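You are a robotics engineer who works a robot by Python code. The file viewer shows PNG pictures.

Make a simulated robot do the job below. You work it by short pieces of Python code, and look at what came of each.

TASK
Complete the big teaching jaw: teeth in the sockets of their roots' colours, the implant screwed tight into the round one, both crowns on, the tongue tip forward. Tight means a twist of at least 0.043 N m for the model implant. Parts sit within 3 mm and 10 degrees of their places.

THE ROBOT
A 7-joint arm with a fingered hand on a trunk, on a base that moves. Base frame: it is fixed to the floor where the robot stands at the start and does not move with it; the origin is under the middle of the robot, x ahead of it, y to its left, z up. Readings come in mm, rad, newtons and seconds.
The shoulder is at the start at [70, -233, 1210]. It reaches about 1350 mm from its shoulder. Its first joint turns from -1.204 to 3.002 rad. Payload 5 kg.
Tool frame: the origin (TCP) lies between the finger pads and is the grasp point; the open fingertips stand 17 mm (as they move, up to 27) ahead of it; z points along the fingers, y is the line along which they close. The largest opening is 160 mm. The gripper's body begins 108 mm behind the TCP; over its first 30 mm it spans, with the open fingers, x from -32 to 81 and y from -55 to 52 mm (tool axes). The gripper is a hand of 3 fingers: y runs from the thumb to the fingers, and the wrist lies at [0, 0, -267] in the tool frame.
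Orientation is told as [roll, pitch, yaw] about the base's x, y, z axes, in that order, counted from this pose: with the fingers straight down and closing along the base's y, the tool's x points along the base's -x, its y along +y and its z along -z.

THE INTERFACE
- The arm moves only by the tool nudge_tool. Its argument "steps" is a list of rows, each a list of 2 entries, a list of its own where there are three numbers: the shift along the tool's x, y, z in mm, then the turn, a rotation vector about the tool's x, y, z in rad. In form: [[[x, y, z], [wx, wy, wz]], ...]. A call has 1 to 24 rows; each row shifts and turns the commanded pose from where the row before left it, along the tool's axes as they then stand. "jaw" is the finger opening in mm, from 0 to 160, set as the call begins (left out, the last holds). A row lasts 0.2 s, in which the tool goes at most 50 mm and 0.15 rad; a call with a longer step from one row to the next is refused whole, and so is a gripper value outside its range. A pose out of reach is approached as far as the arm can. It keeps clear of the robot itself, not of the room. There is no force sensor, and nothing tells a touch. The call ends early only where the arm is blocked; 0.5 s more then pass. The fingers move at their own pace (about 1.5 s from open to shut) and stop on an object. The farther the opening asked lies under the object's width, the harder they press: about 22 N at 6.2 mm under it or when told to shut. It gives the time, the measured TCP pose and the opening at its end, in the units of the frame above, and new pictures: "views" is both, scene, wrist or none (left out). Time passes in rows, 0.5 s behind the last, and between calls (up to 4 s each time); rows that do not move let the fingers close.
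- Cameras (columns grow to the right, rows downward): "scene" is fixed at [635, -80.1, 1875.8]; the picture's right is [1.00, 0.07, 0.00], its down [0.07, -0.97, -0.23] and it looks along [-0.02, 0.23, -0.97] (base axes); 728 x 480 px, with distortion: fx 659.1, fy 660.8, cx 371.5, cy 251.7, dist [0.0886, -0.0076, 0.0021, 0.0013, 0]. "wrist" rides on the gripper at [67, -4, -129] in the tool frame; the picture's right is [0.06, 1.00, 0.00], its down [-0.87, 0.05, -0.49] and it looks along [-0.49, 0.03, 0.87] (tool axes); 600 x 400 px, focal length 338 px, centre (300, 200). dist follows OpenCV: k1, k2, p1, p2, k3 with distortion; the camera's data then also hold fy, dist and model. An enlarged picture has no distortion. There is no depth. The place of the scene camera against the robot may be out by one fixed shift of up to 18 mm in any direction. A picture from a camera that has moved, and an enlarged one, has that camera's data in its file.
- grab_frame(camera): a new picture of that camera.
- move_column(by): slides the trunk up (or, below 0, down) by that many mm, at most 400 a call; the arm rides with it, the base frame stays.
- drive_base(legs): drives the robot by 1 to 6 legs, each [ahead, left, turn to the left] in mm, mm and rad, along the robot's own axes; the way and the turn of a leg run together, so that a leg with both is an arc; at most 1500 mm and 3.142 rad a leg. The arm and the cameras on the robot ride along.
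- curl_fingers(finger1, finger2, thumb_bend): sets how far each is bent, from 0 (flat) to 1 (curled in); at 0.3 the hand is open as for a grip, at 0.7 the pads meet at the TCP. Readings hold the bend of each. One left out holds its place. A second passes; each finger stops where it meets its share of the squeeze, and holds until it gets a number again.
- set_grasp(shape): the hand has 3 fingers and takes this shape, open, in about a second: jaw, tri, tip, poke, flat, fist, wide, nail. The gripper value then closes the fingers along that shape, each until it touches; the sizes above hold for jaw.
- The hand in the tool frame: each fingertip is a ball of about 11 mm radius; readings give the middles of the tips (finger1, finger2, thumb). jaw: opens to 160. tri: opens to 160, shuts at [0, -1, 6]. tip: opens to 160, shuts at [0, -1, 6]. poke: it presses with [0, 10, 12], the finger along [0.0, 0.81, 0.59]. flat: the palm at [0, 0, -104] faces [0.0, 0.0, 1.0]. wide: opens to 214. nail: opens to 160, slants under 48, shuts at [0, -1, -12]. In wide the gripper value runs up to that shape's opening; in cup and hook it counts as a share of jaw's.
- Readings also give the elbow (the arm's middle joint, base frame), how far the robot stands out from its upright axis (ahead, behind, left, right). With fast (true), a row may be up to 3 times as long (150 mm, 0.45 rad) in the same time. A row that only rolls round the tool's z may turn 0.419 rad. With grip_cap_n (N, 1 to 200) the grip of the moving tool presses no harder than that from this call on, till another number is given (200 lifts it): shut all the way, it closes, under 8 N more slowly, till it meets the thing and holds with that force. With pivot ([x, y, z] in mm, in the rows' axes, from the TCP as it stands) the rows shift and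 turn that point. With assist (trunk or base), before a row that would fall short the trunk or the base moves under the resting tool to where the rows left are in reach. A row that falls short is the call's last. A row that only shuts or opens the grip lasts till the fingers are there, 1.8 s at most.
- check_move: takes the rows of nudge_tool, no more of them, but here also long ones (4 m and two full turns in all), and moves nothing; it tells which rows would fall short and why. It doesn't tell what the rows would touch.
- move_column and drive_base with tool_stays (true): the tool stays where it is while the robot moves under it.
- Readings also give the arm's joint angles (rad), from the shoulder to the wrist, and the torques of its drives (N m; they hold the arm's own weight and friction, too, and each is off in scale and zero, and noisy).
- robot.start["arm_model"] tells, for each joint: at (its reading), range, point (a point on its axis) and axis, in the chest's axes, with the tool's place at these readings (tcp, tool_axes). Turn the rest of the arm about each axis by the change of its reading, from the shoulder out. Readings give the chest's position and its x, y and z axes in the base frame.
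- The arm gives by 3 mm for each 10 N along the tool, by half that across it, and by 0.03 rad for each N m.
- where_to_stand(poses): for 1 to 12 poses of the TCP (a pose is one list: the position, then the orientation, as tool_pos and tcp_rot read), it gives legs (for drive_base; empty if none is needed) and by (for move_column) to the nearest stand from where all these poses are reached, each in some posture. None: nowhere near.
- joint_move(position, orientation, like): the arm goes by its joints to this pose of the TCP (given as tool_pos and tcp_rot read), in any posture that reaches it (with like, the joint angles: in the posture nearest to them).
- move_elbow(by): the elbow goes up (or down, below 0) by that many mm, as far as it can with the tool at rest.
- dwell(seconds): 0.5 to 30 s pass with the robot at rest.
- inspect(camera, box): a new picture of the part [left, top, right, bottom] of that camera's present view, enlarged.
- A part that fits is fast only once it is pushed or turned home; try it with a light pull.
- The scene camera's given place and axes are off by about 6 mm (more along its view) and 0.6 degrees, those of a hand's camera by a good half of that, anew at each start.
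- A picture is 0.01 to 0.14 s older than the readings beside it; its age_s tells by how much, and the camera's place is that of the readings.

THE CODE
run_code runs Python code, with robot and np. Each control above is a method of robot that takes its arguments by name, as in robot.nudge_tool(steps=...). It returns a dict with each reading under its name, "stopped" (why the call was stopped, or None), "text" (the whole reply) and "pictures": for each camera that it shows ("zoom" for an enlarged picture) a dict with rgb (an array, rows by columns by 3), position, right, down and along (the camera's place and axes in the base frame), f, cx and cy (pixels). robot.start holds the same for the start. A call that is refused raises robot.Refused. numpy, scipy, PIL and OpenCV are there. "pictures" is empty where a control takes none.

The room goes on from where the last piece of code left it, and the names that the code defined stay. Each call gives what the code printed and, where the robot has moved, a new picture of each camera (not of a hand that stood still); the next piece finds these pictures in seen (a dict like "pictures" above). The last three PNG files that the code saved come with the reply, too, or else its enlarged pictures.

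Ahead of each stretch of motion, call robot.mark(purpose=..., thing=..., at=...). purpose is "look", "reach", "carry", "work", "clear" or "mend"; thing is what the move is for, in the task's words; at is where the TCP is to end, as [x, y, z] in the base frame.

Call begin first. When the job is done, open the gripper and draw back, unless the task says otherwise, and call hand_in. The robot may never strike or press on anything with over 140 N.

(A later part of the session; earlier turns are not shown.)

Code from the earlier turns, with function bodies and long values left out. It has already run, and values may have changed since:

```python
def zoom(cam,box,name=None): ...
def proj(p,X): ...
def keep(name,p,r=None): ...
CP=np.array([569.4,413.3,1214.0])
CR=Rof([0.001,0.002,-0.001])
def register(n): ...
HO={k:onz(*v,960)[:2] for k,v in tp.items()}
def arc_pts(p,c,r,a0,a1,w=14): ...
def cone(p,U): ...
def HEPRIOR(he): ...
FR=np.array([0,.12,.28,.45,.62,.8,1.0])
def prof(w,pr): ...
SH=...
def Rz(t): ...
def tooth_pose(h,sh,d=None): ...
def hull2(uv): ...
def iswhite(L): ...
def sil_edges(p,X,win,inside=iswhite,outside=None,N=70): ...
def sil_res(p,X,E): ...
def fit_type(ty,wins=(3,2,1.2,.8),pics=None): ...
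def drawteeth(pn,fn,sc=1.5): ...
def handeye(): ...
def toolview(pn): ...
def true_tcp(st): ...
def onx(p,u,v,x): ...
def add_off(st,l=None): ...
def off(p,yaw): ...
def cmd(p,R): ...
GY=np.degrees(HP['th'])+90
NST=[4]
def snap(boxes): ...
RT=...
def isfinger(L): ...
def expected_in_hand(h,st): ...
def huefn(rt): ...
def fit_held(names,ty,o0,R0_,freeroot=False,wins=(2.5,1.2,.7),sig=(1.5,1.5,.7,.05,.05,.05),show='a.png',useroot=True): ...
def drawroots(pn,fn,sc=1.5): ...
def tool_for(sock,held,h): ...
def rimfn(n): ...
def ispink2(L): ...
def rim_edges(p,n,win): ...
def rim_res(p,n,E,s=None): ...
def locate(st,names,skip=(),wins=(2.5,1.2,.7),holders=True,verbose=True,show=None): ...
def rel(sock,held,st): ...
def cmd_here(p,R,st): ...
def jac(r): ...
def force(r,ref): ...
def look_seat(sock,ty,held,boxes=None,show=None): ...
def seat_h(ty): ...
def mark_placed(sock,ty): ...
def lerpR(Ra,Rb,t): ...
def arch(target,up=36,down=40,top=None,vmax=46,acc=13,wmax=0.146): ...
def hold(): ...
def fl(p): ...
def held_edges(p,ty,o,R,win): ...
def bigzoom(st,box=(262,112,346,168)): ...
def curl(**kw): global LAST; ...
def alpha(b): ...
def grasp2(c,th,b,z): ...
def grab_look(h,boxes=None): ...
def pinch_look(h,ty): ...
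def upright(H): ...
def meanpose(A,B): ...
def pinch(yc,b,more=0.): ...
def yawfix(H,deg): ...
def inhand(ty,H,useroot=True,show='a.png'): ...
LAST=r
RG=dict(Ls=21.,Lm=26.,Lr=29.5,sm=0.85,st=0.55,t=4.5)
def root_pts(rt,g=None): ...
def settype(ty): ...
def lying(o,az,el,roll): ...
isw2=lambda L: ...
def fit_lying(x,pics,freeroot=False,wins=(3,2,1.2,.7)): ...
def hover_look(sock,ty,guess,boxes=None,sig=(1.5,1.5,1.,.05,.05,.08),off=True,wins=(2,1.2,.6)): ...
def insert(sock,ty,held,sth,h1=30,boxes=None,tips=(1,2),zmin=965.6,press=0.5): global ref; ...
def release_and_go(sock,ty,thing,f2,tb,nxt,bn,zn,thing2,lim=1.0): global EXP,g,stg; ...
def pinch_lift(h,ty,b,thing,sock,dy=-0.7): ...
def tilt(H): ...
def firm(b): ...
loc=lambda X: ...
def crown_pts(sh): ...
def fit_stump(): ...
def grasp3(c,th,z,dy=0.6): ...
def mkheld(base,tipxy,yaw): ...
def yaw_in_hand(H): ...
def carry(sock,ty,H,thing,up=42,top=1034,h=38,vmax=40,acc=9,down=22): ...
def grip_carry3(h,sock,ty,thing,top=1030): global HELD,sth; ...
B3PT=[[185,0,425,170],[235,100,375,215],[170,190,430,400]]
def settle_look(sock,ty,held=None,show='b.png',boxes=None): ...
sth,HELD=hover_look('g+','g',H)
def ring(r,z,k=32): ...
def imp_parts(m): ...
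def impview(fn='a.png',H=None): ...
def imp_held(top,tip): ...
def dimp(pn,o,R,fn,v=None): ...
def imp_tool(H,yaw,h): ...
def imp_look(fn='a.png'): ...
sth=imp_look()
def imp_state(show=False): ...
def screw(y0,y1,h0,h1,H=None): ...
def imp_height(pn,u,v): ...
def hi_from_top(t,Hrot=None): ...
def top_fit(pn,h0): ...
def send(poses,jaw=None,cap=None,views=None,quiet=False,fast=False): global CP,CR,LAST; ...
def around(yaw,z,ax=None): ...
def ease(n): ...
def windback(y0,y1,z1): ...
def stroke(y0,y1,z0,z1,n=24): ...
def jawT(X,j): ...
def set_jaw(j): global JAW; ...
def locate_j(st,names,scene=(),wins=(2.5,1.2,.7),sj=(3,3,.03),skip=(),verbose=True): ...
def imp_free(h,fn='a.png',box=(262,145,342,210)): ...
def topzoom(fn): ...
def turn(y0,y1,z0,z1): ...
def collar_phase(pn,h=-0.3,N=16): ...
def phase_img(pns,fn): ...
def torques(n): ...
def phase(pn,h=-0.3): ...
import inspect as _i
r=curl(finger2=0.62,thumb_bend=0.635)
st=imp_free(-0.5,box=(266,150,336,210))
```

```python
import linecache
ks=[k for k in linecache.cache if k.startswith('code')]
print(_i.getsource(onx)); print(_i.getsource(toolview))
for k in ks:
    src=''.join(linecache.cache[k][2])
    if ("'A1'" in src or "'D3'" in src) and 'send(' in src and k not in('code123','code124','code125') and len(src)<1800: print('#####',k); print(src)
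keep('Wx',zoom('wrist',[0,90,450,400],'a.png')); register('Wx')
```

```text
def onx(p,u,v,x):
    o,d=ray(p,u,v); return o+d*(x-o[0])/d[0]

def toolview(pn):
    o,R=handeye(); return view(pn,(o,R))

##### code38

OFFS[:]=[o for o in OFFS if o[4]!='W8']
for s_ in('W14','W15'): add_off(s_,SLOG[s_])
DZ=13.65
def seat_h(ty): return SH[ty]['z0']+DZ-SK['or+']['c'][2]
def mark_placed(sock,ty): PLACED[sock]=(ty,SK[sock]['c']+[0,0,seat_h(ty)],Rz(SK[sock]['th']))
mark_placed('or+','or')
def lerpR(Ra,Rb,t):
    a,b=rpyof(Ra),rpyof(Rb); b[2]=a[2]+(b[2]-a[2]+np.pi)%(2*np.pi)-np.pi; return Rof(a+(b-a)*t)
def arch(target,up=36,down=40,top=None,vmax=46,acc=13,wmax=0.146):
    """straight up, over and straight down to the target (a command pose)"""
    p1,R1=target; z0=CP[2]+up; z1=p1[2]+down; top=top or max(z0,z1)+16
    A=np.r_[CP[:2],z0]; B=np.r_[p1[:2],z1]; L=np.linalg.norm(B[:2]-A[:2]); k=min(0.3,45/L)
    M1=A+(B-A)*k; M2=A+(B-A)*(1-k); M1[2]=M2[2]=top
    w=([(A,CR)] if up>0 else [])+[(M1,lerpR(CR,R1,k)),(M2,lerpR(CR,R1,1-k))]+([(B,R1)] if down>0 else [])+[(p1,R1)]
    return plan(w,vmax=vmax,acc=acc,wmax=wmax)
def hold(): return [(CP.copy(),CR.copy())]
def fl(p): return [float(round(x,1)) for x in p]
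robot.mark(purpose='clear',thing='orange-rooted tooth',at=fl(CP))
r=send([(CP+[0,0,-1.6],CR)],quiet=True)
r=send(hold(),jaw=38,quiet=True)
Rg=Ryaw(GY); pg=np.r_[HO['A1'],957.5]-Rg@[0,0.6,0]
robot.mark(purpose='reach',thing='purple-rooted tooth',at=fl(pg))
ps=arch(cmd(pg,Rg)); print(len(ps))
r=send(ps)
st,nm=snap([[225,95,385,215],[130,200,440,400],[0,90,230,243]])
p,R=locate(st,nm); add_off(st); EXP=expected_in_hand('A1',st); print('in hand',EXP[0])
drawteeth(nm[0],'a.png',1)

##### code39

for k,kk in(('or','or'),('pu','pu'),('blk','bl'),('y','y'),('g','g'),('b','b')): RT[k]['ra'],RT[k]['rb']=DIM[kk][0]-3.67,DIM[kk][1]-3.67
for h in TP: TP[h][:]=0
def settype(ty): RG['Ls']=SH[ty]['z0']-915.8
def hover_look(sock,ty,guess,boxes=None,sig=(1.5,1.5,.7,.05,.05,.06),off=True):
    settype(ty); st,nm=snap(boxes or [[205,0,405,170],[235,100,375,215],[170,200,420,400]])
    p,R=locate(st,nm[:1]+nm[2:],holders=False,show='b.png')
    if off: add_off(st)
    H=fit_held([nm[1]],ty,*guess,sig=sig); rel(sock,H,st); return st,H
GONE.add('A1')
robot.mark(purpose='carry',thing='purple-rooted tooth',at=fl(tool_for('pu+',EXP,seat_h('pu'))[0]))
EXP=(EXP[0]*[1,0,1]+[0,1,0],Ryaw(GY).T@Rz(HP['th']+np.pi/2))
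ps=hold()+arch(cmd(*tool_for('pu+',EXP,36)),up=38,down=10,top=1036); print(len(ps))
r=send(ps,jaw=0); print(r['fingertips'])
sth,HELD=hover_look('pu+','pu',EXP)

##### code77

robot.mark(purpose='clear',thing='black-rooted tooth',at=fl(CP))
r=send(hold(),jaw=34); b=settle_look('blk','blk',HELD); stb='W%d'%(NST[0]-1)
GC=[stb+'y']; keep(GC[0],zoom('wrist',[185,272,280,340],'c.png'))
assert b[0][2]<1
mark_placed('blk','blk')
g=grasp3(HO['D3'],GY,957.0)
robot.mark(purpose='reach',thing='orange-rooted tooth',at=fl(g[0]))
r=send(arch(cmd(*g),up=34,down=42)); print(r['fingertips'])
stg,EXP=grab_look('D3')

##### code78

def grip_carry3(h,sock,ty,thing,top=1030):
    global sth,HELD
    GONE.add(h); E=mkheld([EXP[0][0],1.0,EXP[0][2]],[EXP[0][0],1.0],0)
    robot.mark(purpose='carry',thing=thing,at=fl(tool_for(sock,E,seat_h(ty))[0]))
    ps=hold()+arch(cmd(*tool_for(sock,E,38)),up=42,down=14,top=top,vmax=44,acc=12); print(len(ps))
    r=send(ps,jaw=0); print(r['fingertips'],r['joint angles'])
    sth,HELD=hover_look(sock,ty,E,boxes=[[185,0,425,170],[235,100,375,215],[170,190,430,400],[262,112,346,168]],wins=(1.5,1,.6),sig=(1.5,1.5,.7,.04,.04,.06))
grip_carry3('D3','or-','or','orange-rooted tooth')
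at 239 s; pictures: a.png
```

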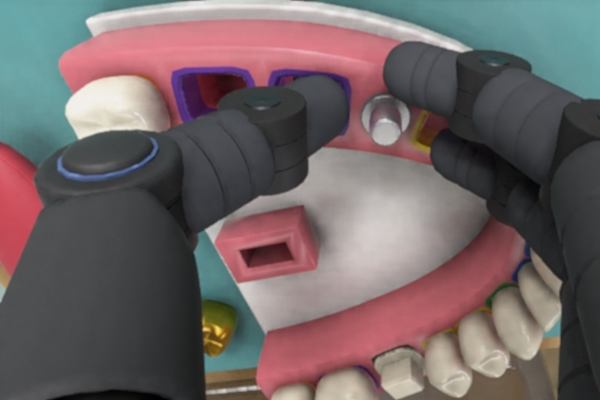

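```python
tv=toolview('Wx')
for nm_,uv,xs in (('thumb dip',(262,102),(11,13,15)),('thumb pip',(108,152),(14,16,18)),('f1 dip',(494,59),(25,27,29))):
    print(nm_,[onx(tv,*uv,x).round(1) for x in xs])
print(LAST['fingertips'], [proj(tv,np.array(t)) for t in LAST['fingertips']])
```

```text
thumb dip [array([ 11. , -37.3, -14.9]), array([ 13. , -36.1, -19.1]), array([ 15. , -34.9, -23.4])]
thumb pip [array([ 14. , -61. , -50.1]), array([ 16. , -58.8, -53.3]), array([ 18. , -56.6, -56.4])]
f1 dip [array([25. , 29.5, -6.7]), array([ 27. ,  27.7, -12.8]), array([ 29.,  26., -19.])]
[[14.8, 8.3, 4.7], [-15.0, 26.8, 5.4], [0.1, -25.1, 5.0]] [array([[416.5 ,  73.93]]), array([[459.46, 153.67]]), array([[314.79, 108.95]])]
at 239 s; pictures: none, as the robot has not moved
```

```python
g=grasp3(HO['B2'],GY,957.5,dy=0.3)
robot.mark(purpose='reach',thing='purple-rooted tooth',at=fl(g[0]))
ps=arch(cmd(*g),up=26,down=38,top=1012); print(len(ps))
r=send(ps,jaw=34); print(r['fingertips'])
stg,EXP=grab_look('B2')
```

```text
9
t 241.8 n 9 cmd [707.56  31.34 955.32] err [-1.26  0.76  2.18] rot err [-0.16  0.17 -0.61] w 34.3 stop None
[[15.2, 27.0, 5.5], [-14.1, 28.1, 7.4], [-0.8, -29.4, 5.2]]
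W112 rims [('pu1', 36), ('pu2', 19)] hold 116 teeth 4 med 0.65 vs reading [0.03 0.63 1.09] [-0.19 -0.06 -0.31] 
   TCP [706.31  33.08 958.01] [-0.03  0.33 81.94] true-cmd [-1.25  1.75  2.69] [-0.27  0.09 -0.95]
in hand [ 0.39  0.43 19.97] yaw 0.8
at 242 s; pictures: scene, wrist, a.png
```

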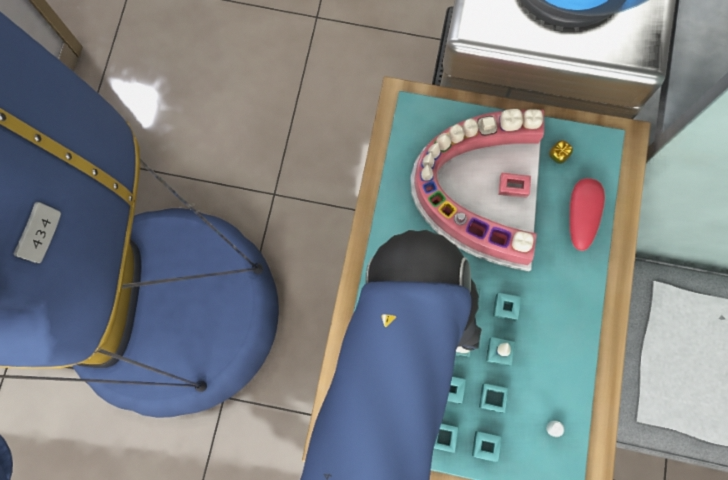

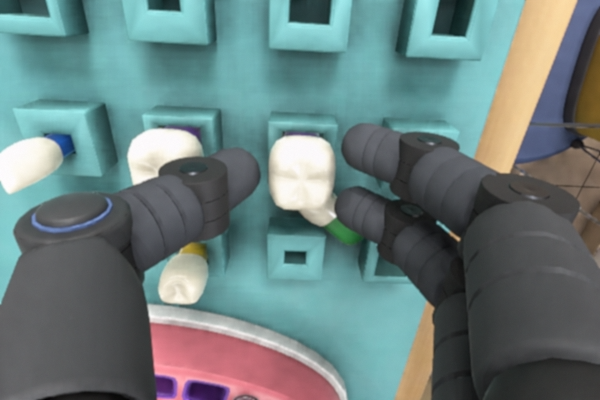

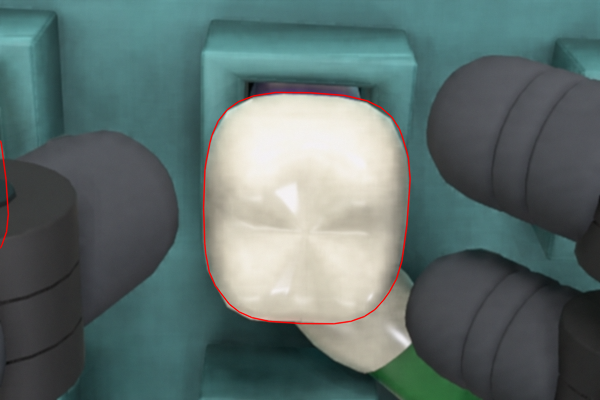

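```python
keep('Sk',zoom('scene',[400,95,620,275],'c.png')); register('Sk')
grip_carry3('B2','pu2','pu','purple-rooted tooth')
```

```text
16
t 246.1 n 16 cmd [ 814.3   177.89 1009.46] err [-0.1  -1.79  2.14] rot err [-0.13 -0.14 -0.41] w 21.3 stop None
[[15.3, 20.2, 5.5], [-15.3, 20.1, 6.6], [0.2, -22.4, 4.4]] [2.206, 0.237, -2.105, 1.813, -1.079, 0.506, -1.33]
W113 rims [('pu2', 20), ('b4', 43), ('g-', 41), ('y-', 41), ('rnd', 41)] hold 0 teeth 3 med 0.3 vs reading [ 2.76 -1.36  0.16] [ 0.01 -0.05  0.02] 
   TCP [ 816.24  176.95 1012.63] [  0.35   0.22 163.97] true-cmd [ 1.95 -0.95  3.17] [-0.3  -0.08 -0.66]
held pu base [ 0.39  0.73 19.69] tip [ 0.73  2.33 49.17] moved [-0.16 -1.03 -0.26] [-3.12  0.64 -0.66] pts [(64, 8), (32, 9)] med 0.39
  vs socket (along, across, up): base [-1.14  0.98 40.09] tip [-1.58  2.76 10.62] rot [3.47 0.84 0.22]
at 246 s; pictures: scene, wrist, c.png, b.png, a.png
```

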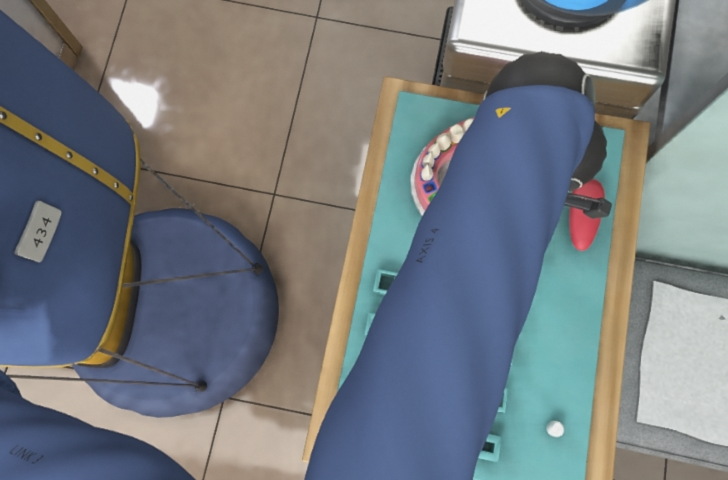

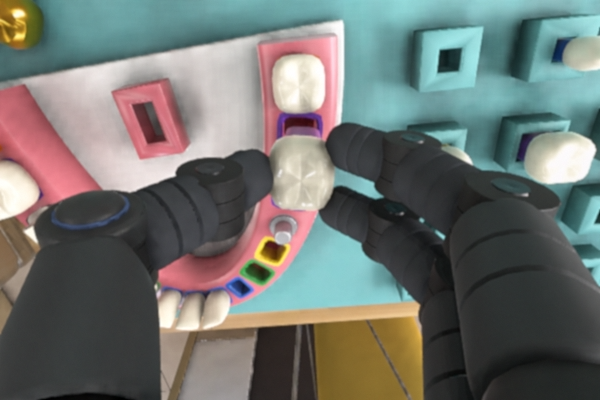

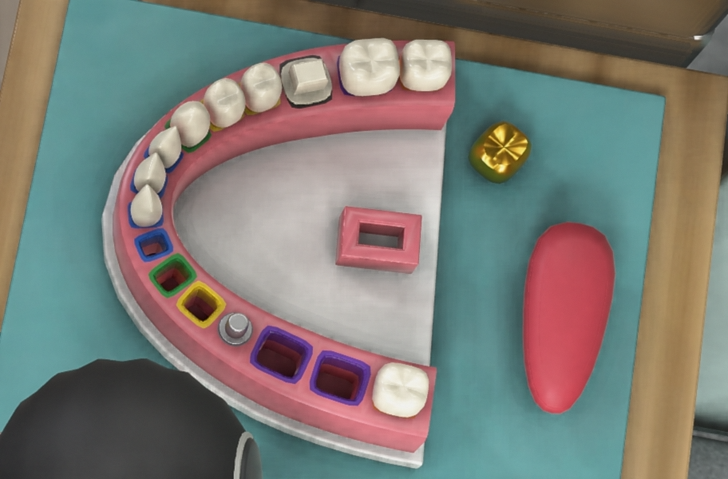

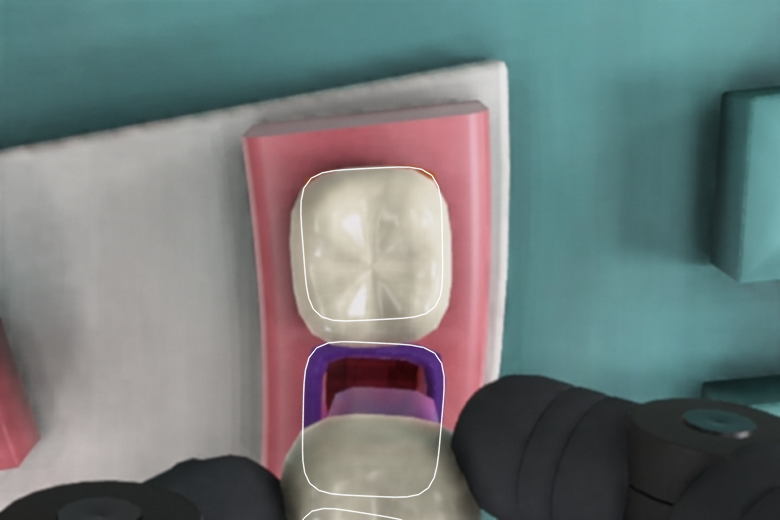

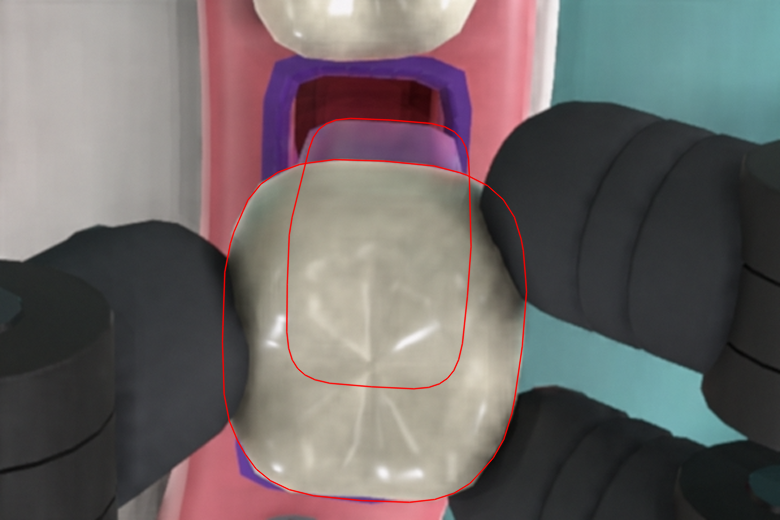

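```python
HELD=mkheld([0.39,0.8,19.7],[0.65,1.7],np.degrees(np.arctan2(-HELD[1][0,1],HELD[1][1,1])))
print(HELD[1]); rel('pu2',HELD,sth)
o=insert('pu2','pu',HELD,sth,tips=(0,1,2),zmin=964.8,boxes=B3PT)
```

```text
[[-1.    0.01 -0.01]
 [ 0.01  1.   -0.03]
 [ 0.01 -0.03 -1.  ]]
  vs socket (along, across, up): base [-1.14  1.05 40.09] tip [-1.51  2.13 10.58] rot [2.1 0.7 0.2]
down to h -0.69
t 247.7 n 7 cmd [813.52 178.45 969.87] err [-1.32 -2.15  3.03] rot err [-0.14 -0.06 -0.39] w 21.3 stop None
force [ 1.2  -0.44 -1.94] [[15.3, 20.2, 5.5], [-15.3, 20.1, 6.6], [0.2, -22.4, 4.4]] seat at -1.15
held pu base [ 0.84  0.47 19.08] tip [ 1.18  1.3  48.59] moved [ 0.41 -0.3  -0.62] [0.13 0.16 0.19] pts [(33, 0)] med 0.37
  TCP [815.12 177.48 973.16] true-cmd [ 1.6  -0.97  3.29]
  vs socket (along, across, up): base [-0.08 -0.2   1.22] tip [ -0.09  -0.29 -28.3 ] rot [-0.17  0.03 -0.03]
at 248 s; pictures: scene, wrist, a.png
```

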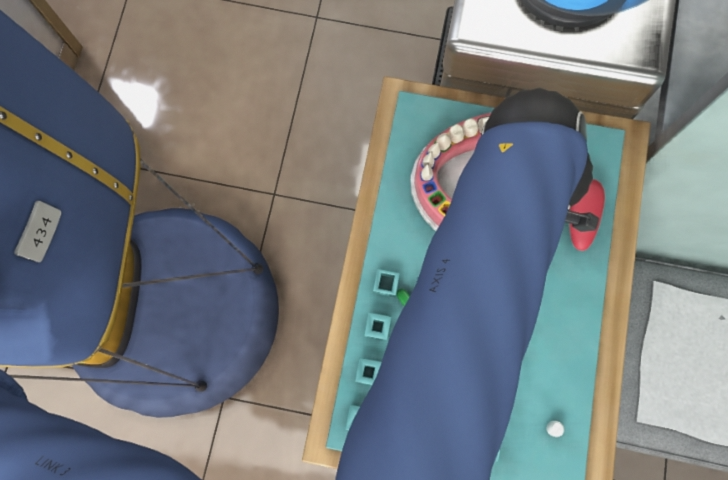

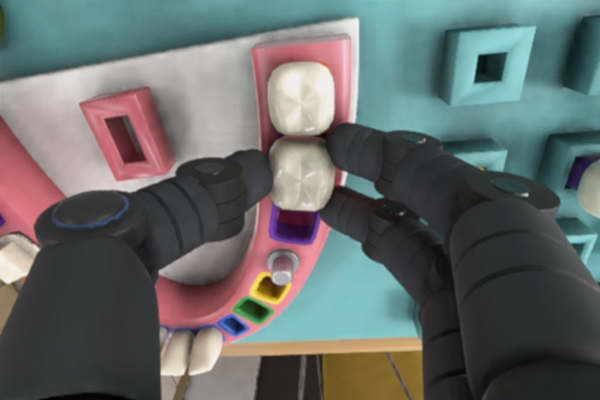

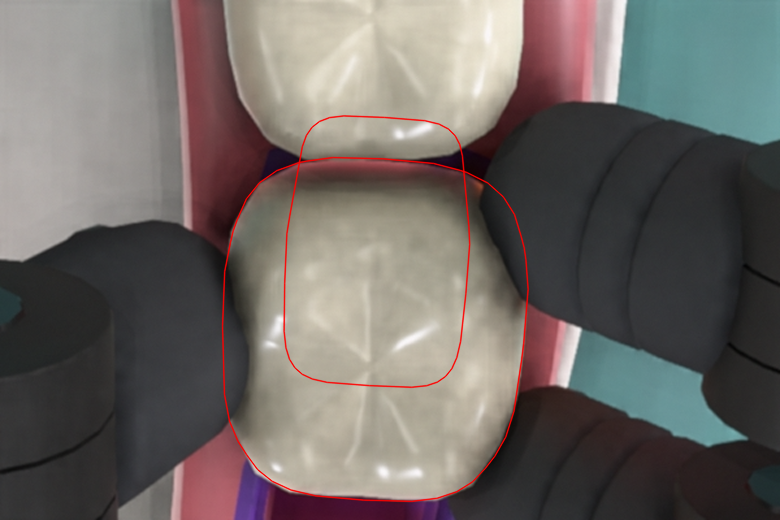

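```python
robot.mark(purpose='clear',thing='purple-rooted tooth',at=fl(CP))
r=send([(CP+[0,0,-1.0],CR)],jaw=35); b=settle_look('pu2','pu',HELD)
```

```text
t 249.0 n 1 cmd [813.52 178.45 968.87] err [-0.72 -0.75  1.93] rot err [-0.    0.02 -0.39] w 35.0 stop None
held pu base [ 1.59  0.12 19.41] tip [ 2.27  0.82 48.92] moved [ 0.41 -0.37 -0.53] [ 0.46  0.57 -0.21] pts [(61, 0)] med 0.42
settled; seat at -1.15
  vs socket (along, across, up): base [-0.56 -0.46 -0.61] tip [ -0.86  -0.7  -30.14] rot [-0.46  0.58  0.19]
at 249 s; pictures: scene, wrist, b.png
```

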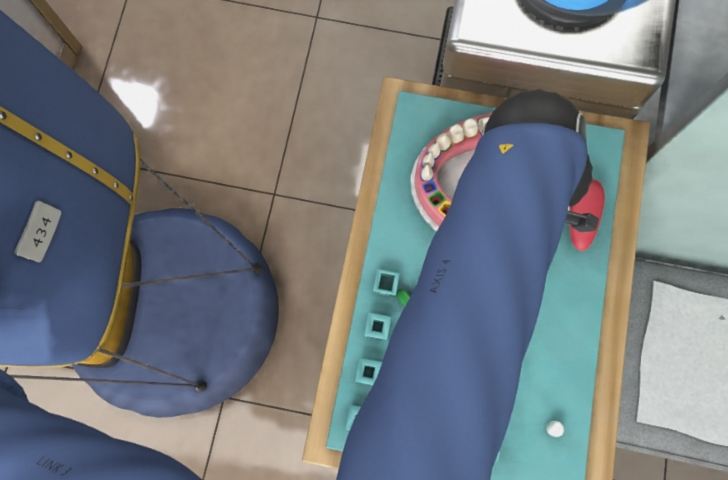

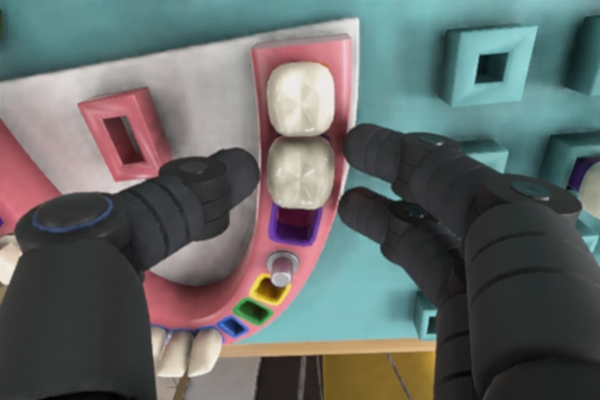

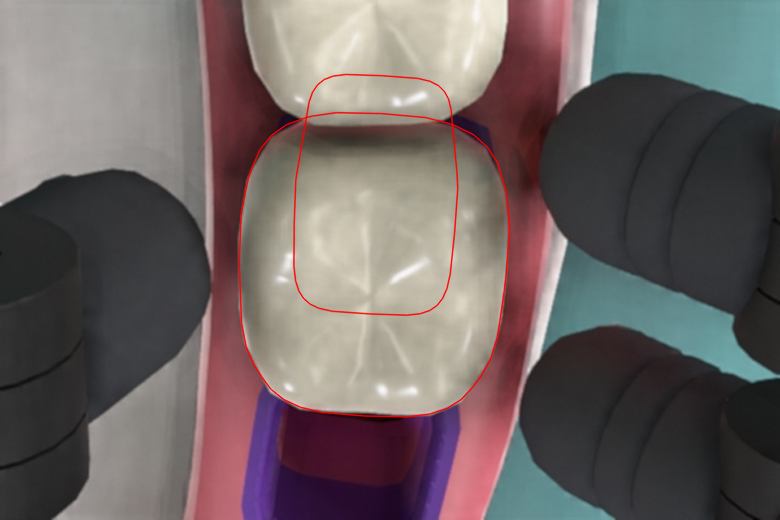

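```python
mark_placed('pu2','pu')
g=grasp3(HO['B3'],GY,957.5,dy=0.5)
robot.mark(purpose='reach',thing='purple-rooted tooth',at=fl(g[0]))
ps=arch(cmd(*g),up=30,down=38,top=1012); print(len(ps))
r=send(ps); print(r['fingertips'])
stg,EXP=grab_look('B3')
```

```text
15
t 252.5 n 15 cmd [767.    23.32 955.05] err [-1.4  -0.72  2.35] rot err [-0.    0.05 -0.27] w 34.9 stop None
[[15.6, 27.4, 6.2], [-15.2, 28.5, 5.8], [-0.6, -29.8, 4.6]]
W116 rims [('pu1', 34)] hold 107 teeth 3 med 0.47 vs reading [0.32 0.53 1.72] [-0.27 -0.09 -0.19] 
   TCP [765.59  23.96 958.46] [ 0.    0.15 82.79] true-cmd [-1.42  0.64  3.4 ] [-0.26  0.09 -0.5 ]
in hand [-0.85  0.45 20.41] yaw -0.0
at 252 s; pictures: scene, wrist, a.png
```

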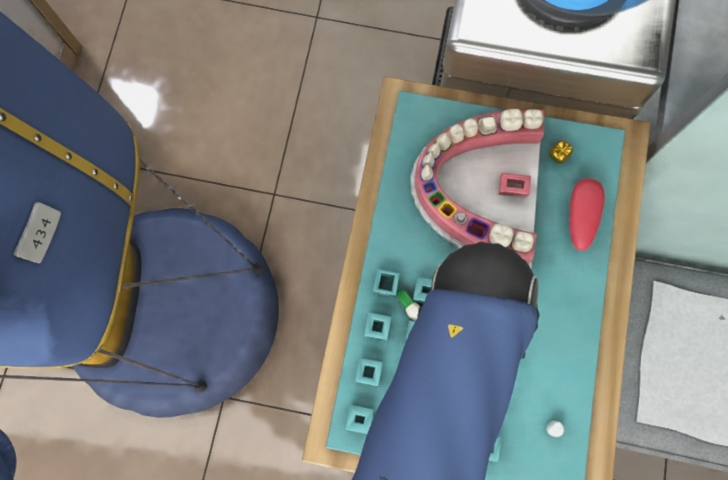

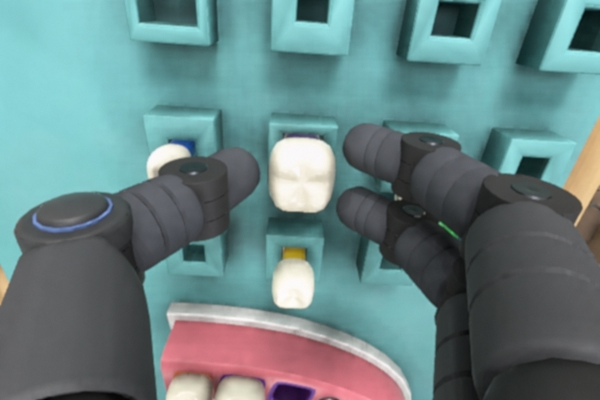

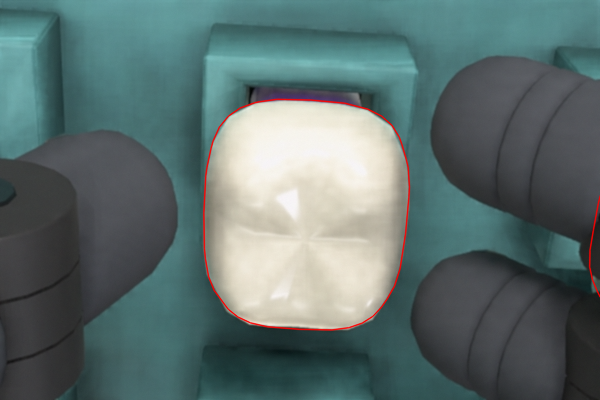

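```python
grip_carry3('B3','pu1','pu','purple-rooted tooth')
```

```text
15
t 256.2 n 15 cmd [ 783.34  188.51 1009.87] err [ 1.16 -0.11  2.63] rot err [ 0.31  0.25 -0.62] w 22.2 stop None
[[14.7, 21.3, 6.5], [-15.1, 22.1, 6.8], [-0.4, -20.3, 4.7]] [2.201, 0.25, -2.058, 1.871, -1.089, 0.489, -1.147]
W117 rims [('pu1', 21), ('b4', 45), ('g-', 44), ('y-', 29)] hold 0 teeth 5 med 0.3 vs reading [ 2.09 -0.92  0.25] [ 0.02 -0.03 -0.04] 
   TCP [ 785.71  187.96 1013.28] [  0.05  -0.28 156.62] true-cmd [ 2.38 -0.55  3.41] [ 0.15  0.31 -0.76]
held pu base [-1.14  0.97 20.49] tip [-1.25 -0.28 49.99] moved [-0.23  0.57  0.1 ] [ 2.41 -0.26  1.93] pts [(63, 3), (27, 10)] med 0.27
  vs socket (along, across, up): base [-1.12  0.42 39.95] tip [-0.87 -0.8  10.45] rot [-2.36 -0.52 -2.47]
at 256 s; pictures: scene, wrist, b.png, a.png
```

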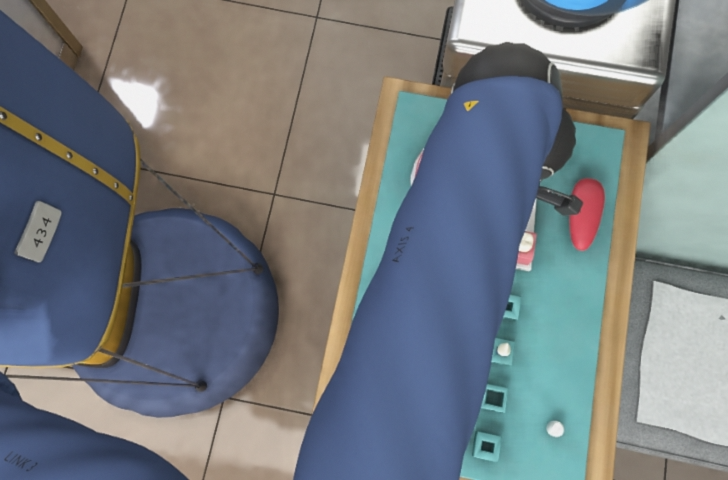

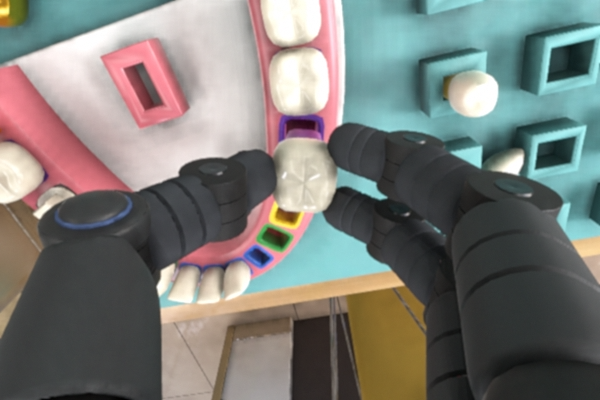

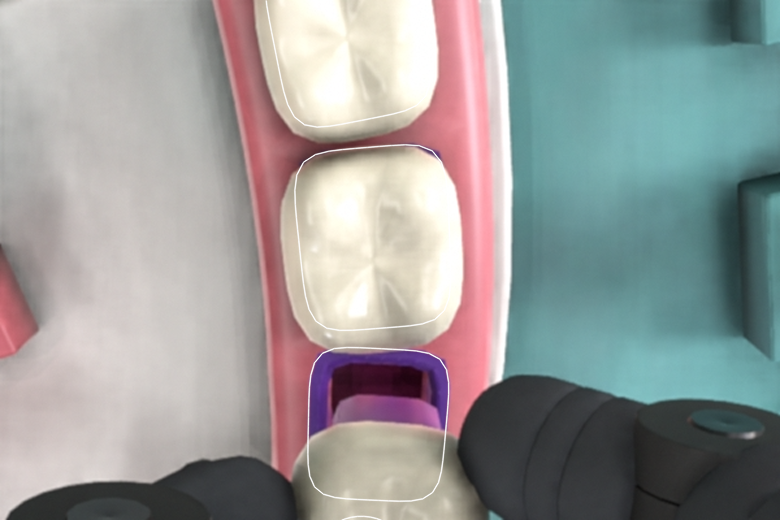

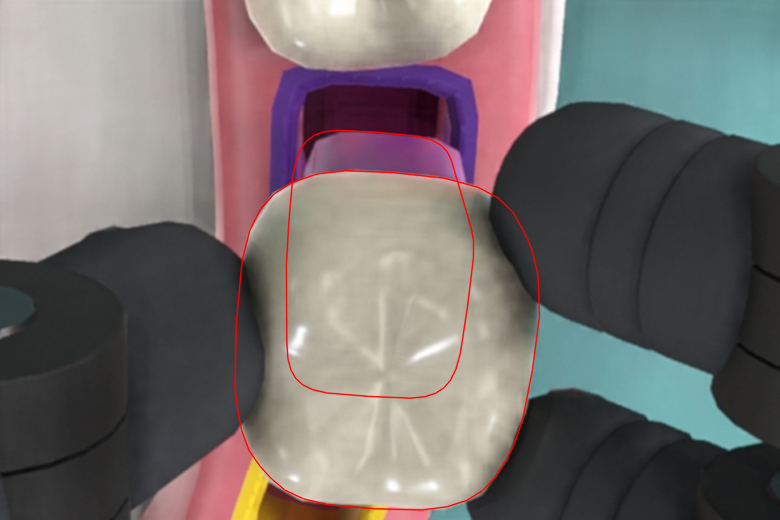

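```python
HELD=mkheld([-1.14,1.15,20.45],[-1.2,0.75],np.degrees(np.arctan2(-HELD[1][0,1],HELD[1][1,1])))
rel('pu1',HELD,sth)
o=insert('pu1','pu',HELD,sth,tips=(0,1,2),zmin=964.8,boxes=B3PT)
```

```text
vs socket (along, across, up): base [-1.12  0.6  39.99] tip [-0.92  0.22 10.46] rot [-0.72 -0.4  -2.48]
down to h -1.65
t 258.1 n 7 cmd [782.48 189.85 969.63] err [ 0.92 -0.55  2.07] rot err [ 0.01 -0.01 -0.29] w 22.1 stop None
force [0.61 0.51 0.7 ] [[14.7, 21.3, 6.5], [-15.1, 22.1, 6.8], [-0.4, -20.3, 4.7]] seat at -1.15
held pu base [-1.07  1.35 20.43] tip [-1.11  1.03 49.95] moved [ 0.06  0.16 -0.02] [-0.15  0.04  0.79] pts [(28, 0)] med 0.18
  TCP [784.85 189.23 972.9 ] true-cmd [ 2.37 -0.62  3.27]
  vs socket (along, across, up): base [-0.24  0.32 -0.36] tip [ -0.47   0.46 -29.89] rot [ 0.27  0.45 -0.59]
at 258 s; pictures: scene, wrist, a.png
```

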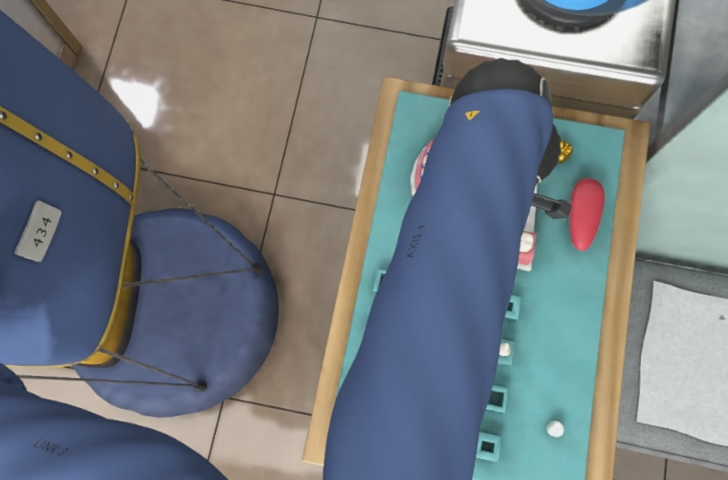

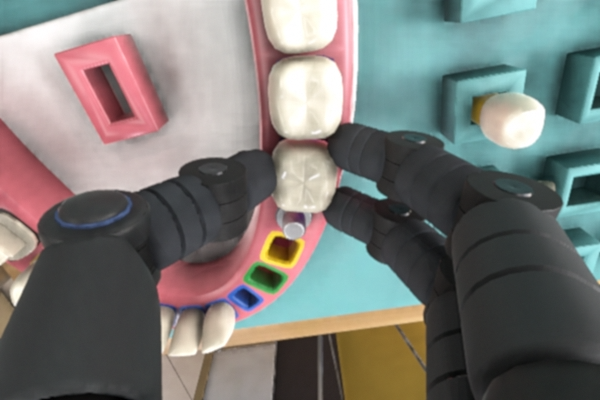

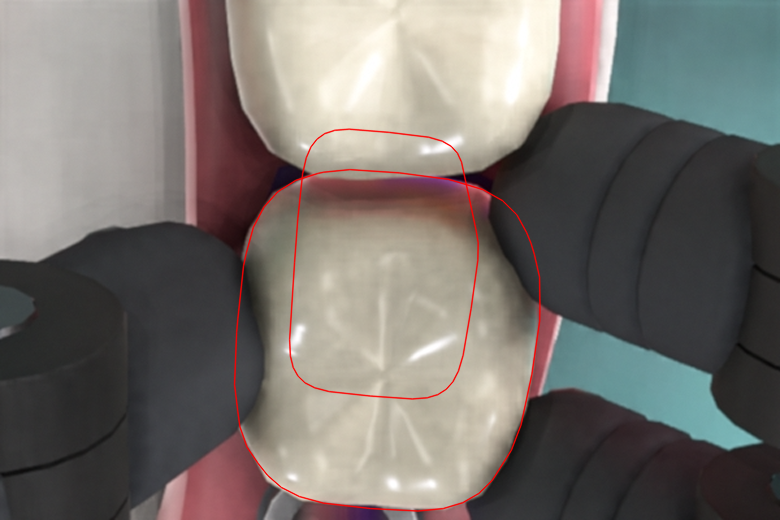

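```python
robot.mark(purpose='clear',thing='purple-rooted tooth',at=fl(CP))
r=curl(finger1=0.54,finger2=0.62,thumb_bend=0.63); b=settle_look('pu1','pu',HELD)
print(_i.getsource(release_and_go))
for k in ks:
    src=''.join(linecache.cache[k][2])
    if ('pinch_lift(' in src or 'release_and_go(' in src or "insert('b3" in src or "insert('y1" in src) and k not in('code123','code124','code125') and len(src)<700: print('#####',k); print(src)
```

```text
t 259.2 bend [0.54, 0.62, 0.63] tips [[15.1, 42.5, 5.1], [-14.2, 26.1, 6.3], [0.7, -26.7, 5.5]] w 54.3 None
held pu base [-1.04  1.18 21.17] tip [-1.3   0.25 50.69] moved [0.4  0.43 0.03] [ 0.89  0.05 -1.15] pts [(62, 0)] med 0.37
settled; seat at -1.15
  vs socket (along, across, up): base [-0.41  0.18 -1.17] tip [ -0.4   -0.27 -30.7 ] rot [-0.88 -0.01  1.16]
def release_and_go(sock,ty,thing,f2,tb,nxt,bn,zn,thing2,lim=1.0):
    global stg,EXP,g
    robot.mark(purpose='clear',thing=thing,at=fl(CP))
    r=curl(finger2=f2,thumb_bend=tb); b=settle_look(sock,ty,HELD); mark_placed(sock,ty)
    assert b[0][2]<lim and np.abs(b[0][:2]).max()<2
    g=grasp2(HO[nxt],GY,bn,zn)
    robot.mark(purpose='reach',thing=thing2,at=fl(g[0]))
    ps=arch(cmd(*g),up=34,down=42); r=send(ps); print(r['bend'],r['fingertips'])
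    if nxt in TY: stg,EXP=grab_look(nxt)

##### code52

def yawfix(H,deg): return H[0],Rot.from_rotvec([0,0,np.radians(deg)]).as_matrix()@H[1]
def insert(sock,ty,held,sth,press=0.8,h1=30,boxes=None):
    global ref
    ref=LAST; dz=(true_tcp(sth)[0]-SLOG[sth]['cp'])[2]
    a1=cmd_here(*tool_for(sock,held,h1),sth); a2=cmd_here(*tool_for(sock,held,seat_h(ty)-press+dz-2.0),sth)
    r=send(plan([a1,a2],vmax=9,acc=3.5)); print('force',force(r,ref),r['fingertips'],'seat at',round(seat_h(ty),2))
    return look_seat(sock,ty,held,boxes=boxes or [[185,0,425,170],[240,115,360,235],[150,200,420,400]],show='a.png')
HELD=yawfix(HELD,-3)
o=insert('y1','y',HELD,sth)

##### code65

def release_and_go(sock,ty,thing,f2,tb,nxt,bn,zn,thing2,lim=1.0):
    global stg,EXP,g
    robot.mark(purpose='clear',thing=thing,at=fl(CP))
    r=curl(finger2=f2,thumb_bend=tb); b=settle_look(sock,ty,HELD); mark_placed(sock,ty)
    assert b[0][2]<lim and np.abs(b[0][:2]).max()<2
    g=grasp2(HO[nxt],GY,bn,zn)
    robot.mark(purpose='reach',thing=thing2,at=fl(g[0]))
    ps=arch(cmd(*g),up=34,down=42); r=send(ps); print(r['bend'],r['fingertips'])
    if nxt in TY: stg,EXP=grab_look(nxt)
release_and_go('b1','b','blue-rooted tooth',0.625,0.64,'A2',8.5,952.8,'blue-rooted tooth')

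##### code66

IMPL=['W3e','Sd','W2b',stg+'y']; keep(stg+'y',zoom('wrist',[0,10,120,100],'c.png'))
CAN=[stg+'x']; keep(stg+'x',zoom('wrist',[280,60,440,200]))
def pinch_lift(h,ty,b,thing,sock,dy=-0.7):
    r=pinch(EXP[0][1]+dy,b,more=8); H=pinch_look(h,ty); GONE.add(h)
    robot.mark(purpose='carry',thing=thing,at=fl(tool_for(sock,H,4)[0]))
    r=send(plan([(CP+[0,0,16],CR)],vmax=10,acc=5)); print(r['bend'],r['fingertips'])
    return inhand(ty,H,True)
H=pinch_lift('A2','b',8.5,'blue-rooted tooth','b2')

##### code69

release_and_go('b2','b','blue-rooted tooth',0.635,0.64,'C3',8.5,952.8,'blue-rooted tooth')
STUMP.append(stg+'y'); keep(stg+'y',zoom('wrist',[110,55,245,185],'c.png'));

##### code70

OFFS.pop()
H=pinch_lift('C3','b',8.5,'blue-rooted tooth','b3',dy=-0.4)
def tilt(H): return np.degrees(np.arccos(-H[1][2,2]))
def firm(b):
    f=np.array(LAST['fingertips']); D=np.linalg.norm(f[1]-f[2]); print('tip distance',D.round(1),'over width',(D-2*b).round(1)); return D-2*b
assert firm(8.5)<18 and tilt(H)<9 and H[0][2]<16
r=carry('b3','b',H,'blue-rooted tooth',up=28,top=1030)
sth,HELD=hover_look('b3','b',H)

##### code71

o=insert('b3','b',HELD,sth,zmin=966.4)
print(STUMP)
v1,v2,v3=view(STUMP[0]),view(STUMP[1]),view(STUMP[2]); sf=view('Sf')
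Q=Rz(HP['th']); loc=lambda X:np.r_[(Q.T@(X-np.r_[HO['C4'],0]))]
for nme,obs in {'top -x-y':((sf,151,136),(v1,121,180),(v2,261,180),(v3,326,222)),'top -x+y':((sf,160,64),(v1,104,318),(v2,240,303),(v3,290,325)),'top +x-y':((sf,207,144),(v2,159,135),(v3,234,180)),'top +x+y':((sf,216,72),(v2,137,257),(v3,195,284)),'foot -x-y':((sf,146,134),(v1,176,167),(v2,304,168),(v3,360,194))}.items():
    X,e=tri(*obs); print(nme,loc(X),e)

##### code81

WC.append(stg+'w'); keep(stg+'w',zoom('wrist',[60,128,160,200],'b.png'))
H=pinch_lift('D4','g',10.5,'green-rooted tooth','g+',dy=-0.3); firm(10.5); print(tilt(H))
at 259 s; pictures: scene, wrist, b.png
```

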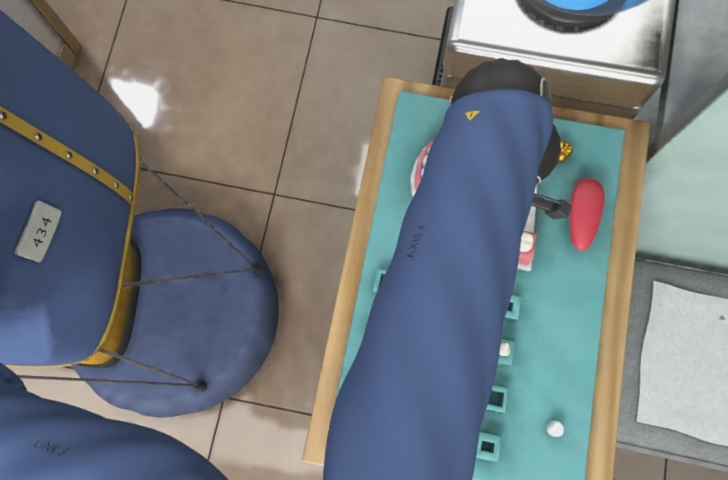

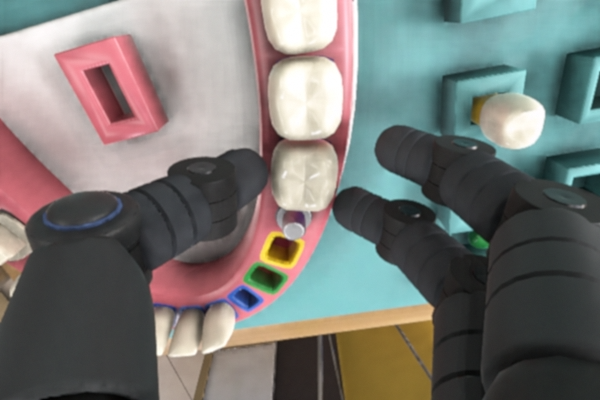

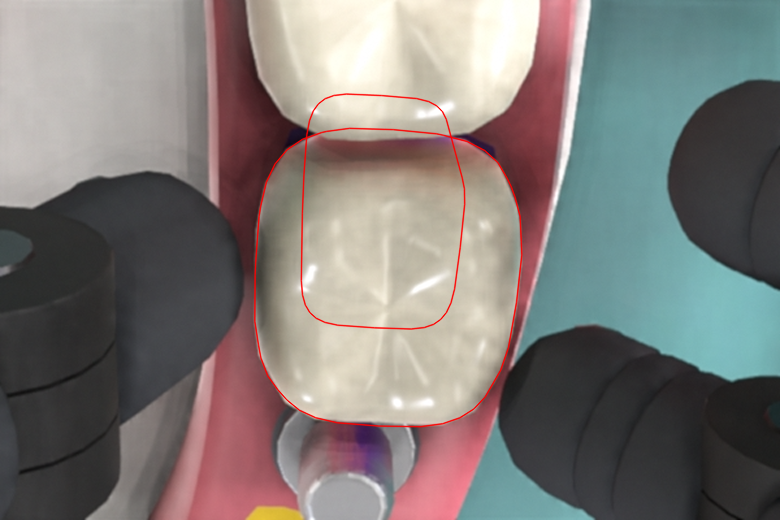

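```python
mark_placed('pu1','pu')
g=grasp2(HO['A3'],GY,11.4,956.0)
robot.mark(purpose='reach',thing='yellow-rooted tooth',at=fl(g[0]))
ps=arch(cmd(*g),up=26,down=36,top=1008); print(len(ps)); r=send(ps); print(r['bend'],r['fingertips'])
stg,EXP=grab_look('A3')
```

```text
12
t 262.1 n 12 cmd [776.65  81.59 953.3 ] err [-0.15  0.41  1.8 ] rot err [ 0.22  0.18 -0.59] w 54.7 stop None
[0.54, 0.62, 0.63] [[15.1, 42.5, 5.1], [-14.2, 26.1, 6.3], [0.7, -26.7, 5.5]]
W120 rims [('g-', 34), ('y-', 34), ('rnd', 8)] hold 36 teeth 2 med 0.56 vs reading [-0.47 -0.24 -0.85] [-0.15 -0.14 -0.25] 
   TCP [776.6   82.32 955.97] [ -0.08  -0.11 103.38] true-cmd [-0.05  0.74  2.68] [-0.    0.1  -0.92]
in hand [-8.18  1.05 17.31] yaw -20.6
at 262 s; pictures: scene, wrist, a.png
```

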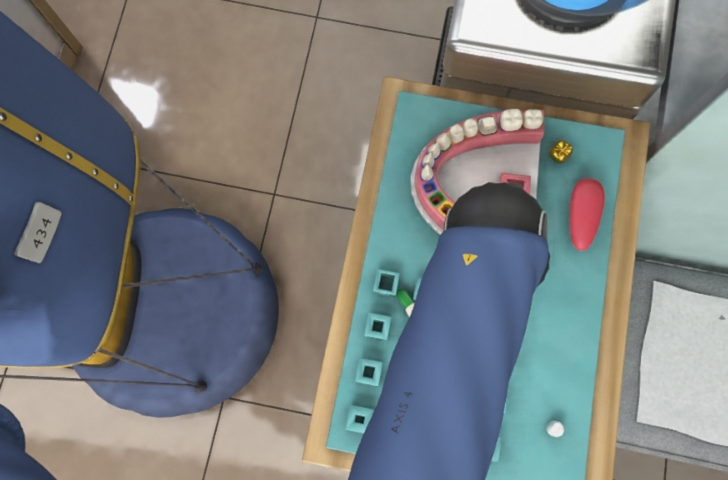

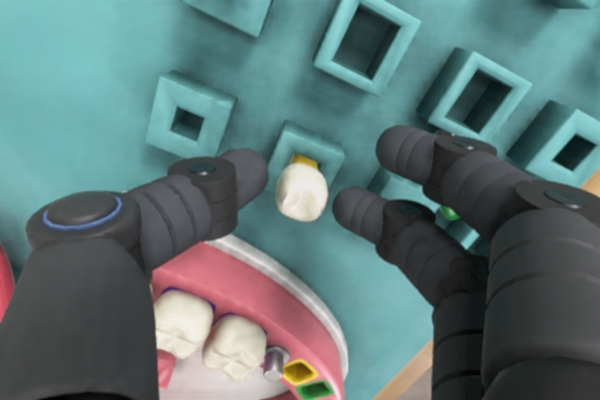

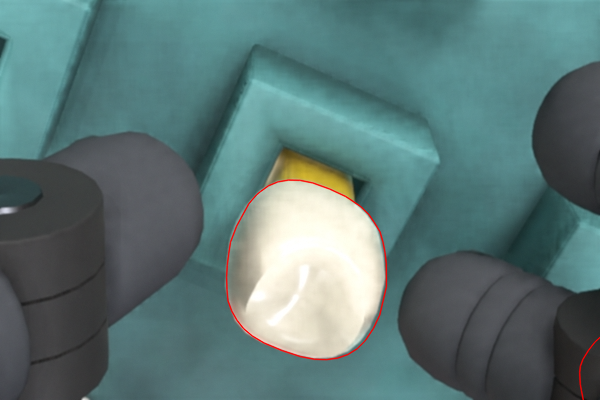

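```python
H=pinch_lift('A3','y',11.4,'yellow-rooted tooth','y-',dy=-0.4); firm(11.4); print(tilt(H))
```

```text
t 263.3 bend [0.54, 0.64, 0.68] tips [[15.1, 42.5, 5.1], [-14.7, 21.5, 8.4], [-0.5, -16.1, 5.2]] w 44.6 None
holder axis in hand [-7.74  1.05 17.99]
held y base [-7.98  1.99 18.46] tip [-7.45  1.06 47.97] moved [-0.41  1.31  0.48] [1.79 0.72 5.44] pts [(72, 8)] med 0.23
t 264.3 n 4 cmd [776.65  81.59 969.3 ] err [-0.55  0.71  2.5 ] rot err [ 0.12  0.1  -0.65] w 43.8 stop None
[0.54, 0.64, 0.69] [[15.1, 42.5, 5.1], [-14.9, 21.5, 8.1], [0.6, -14.2, 5.7]]
held y base [-7.12  2.56 16.32] tip [-8.47  0.68 45.75] moved [ 1.68  0.99 -2.11] [ 1.8  -3.83  3.88] pts [(72, 14)] med 0.43
tip distance 39.0 over width 16.2
4.503804563849899
at 264 s; pictures: scene, wrist, a.png
```

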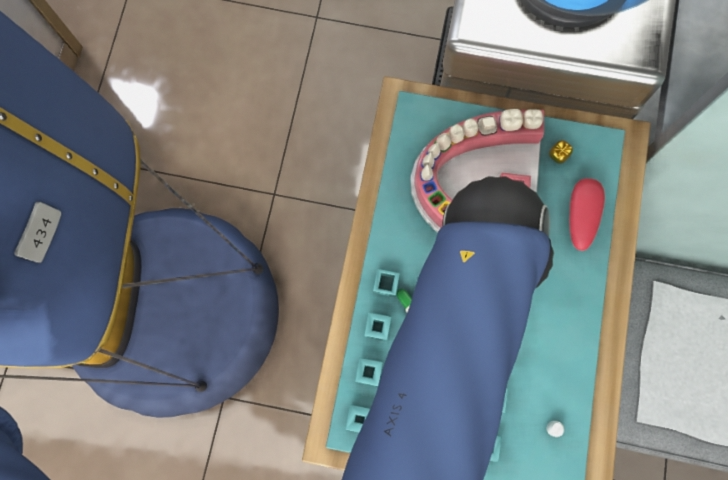

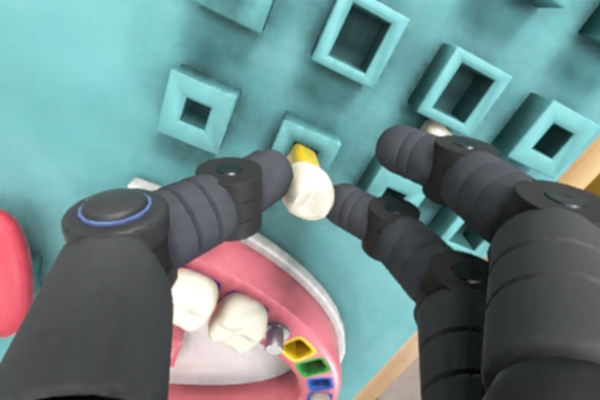

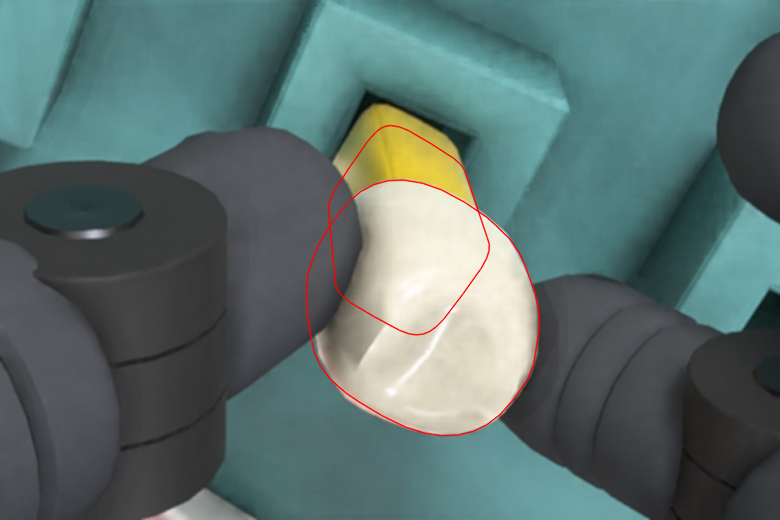

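```python
print(RT, FR)
nmA='W%da'%(NST[0]-1)
for tip in ([-5.0,-0.5],[-4,-1]):
    G=mkheld([-7.3,2.4,17.5],tip,-27)
    H=fit_held([nmA],'y',*G,useroot=True,sig=(1.5,1.5,1.5,.06,.06,.1),wins=(2.5,1.5,1,.6),show='a.png'); print(tilt(H))
```

```text
{'or': {'ra': np.float64(9.065499357605056), 'rb': np.float64(8.56314179191573), 'hue': (35, 75), 'dz': np.float64(1.4350237279741123)}, 'pu': {'ra': np.float64(11.549388045358675), 'rb': np.float64(9.547300646114476), 'hue': (295, 330), 'dz': np.float64(0.6537414483622115)}, 'blk': {'ra': np.float64(9.477650882497095), 'rb': np.float64(11.468667392798952), 'hue': None, 'dz': 0.0}, 'y': {'ra': np.float64(7.635421625446272), 'rb': np.float64(6.924902854443655), 'hue': (75, 110), 'dz': np.float64(0.017158333355837385)}, 'g': {'ra': np.float64(6.065646395811809), 'rb': np.float64(8.057426275739621), 'hue': (125, 160), 'dz': np.float64(-0.033020417223838194)}, 'b': {'ra': np.float64(4.628997575748498), 'rb': np.float64(6.120192175995992), 'hue': (255, 300), 'dz': np.float64(0.12230295359199772)}} [0.   0.12 0.28 0.45 0.62 0.8  1.  ]
held y base [-8.9   0.63 18.8 ] tip [-11.88  -5.79  47.46] moved [-0.37 -0.68  1.42] [  7.2   -4.24 -36.16] pts [(67, 0)] med 0.42
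13.87260565165745
held y base [-8.97  0.62 19.05] tip [-11.77  -5.89  47.71] moved [-0.33 -1.03  1.65] [  5.73  -5.29 -36.77] pts [(69, 0)] med 0.44
13.888026111191868
at 264 s; pictures: a.png
```

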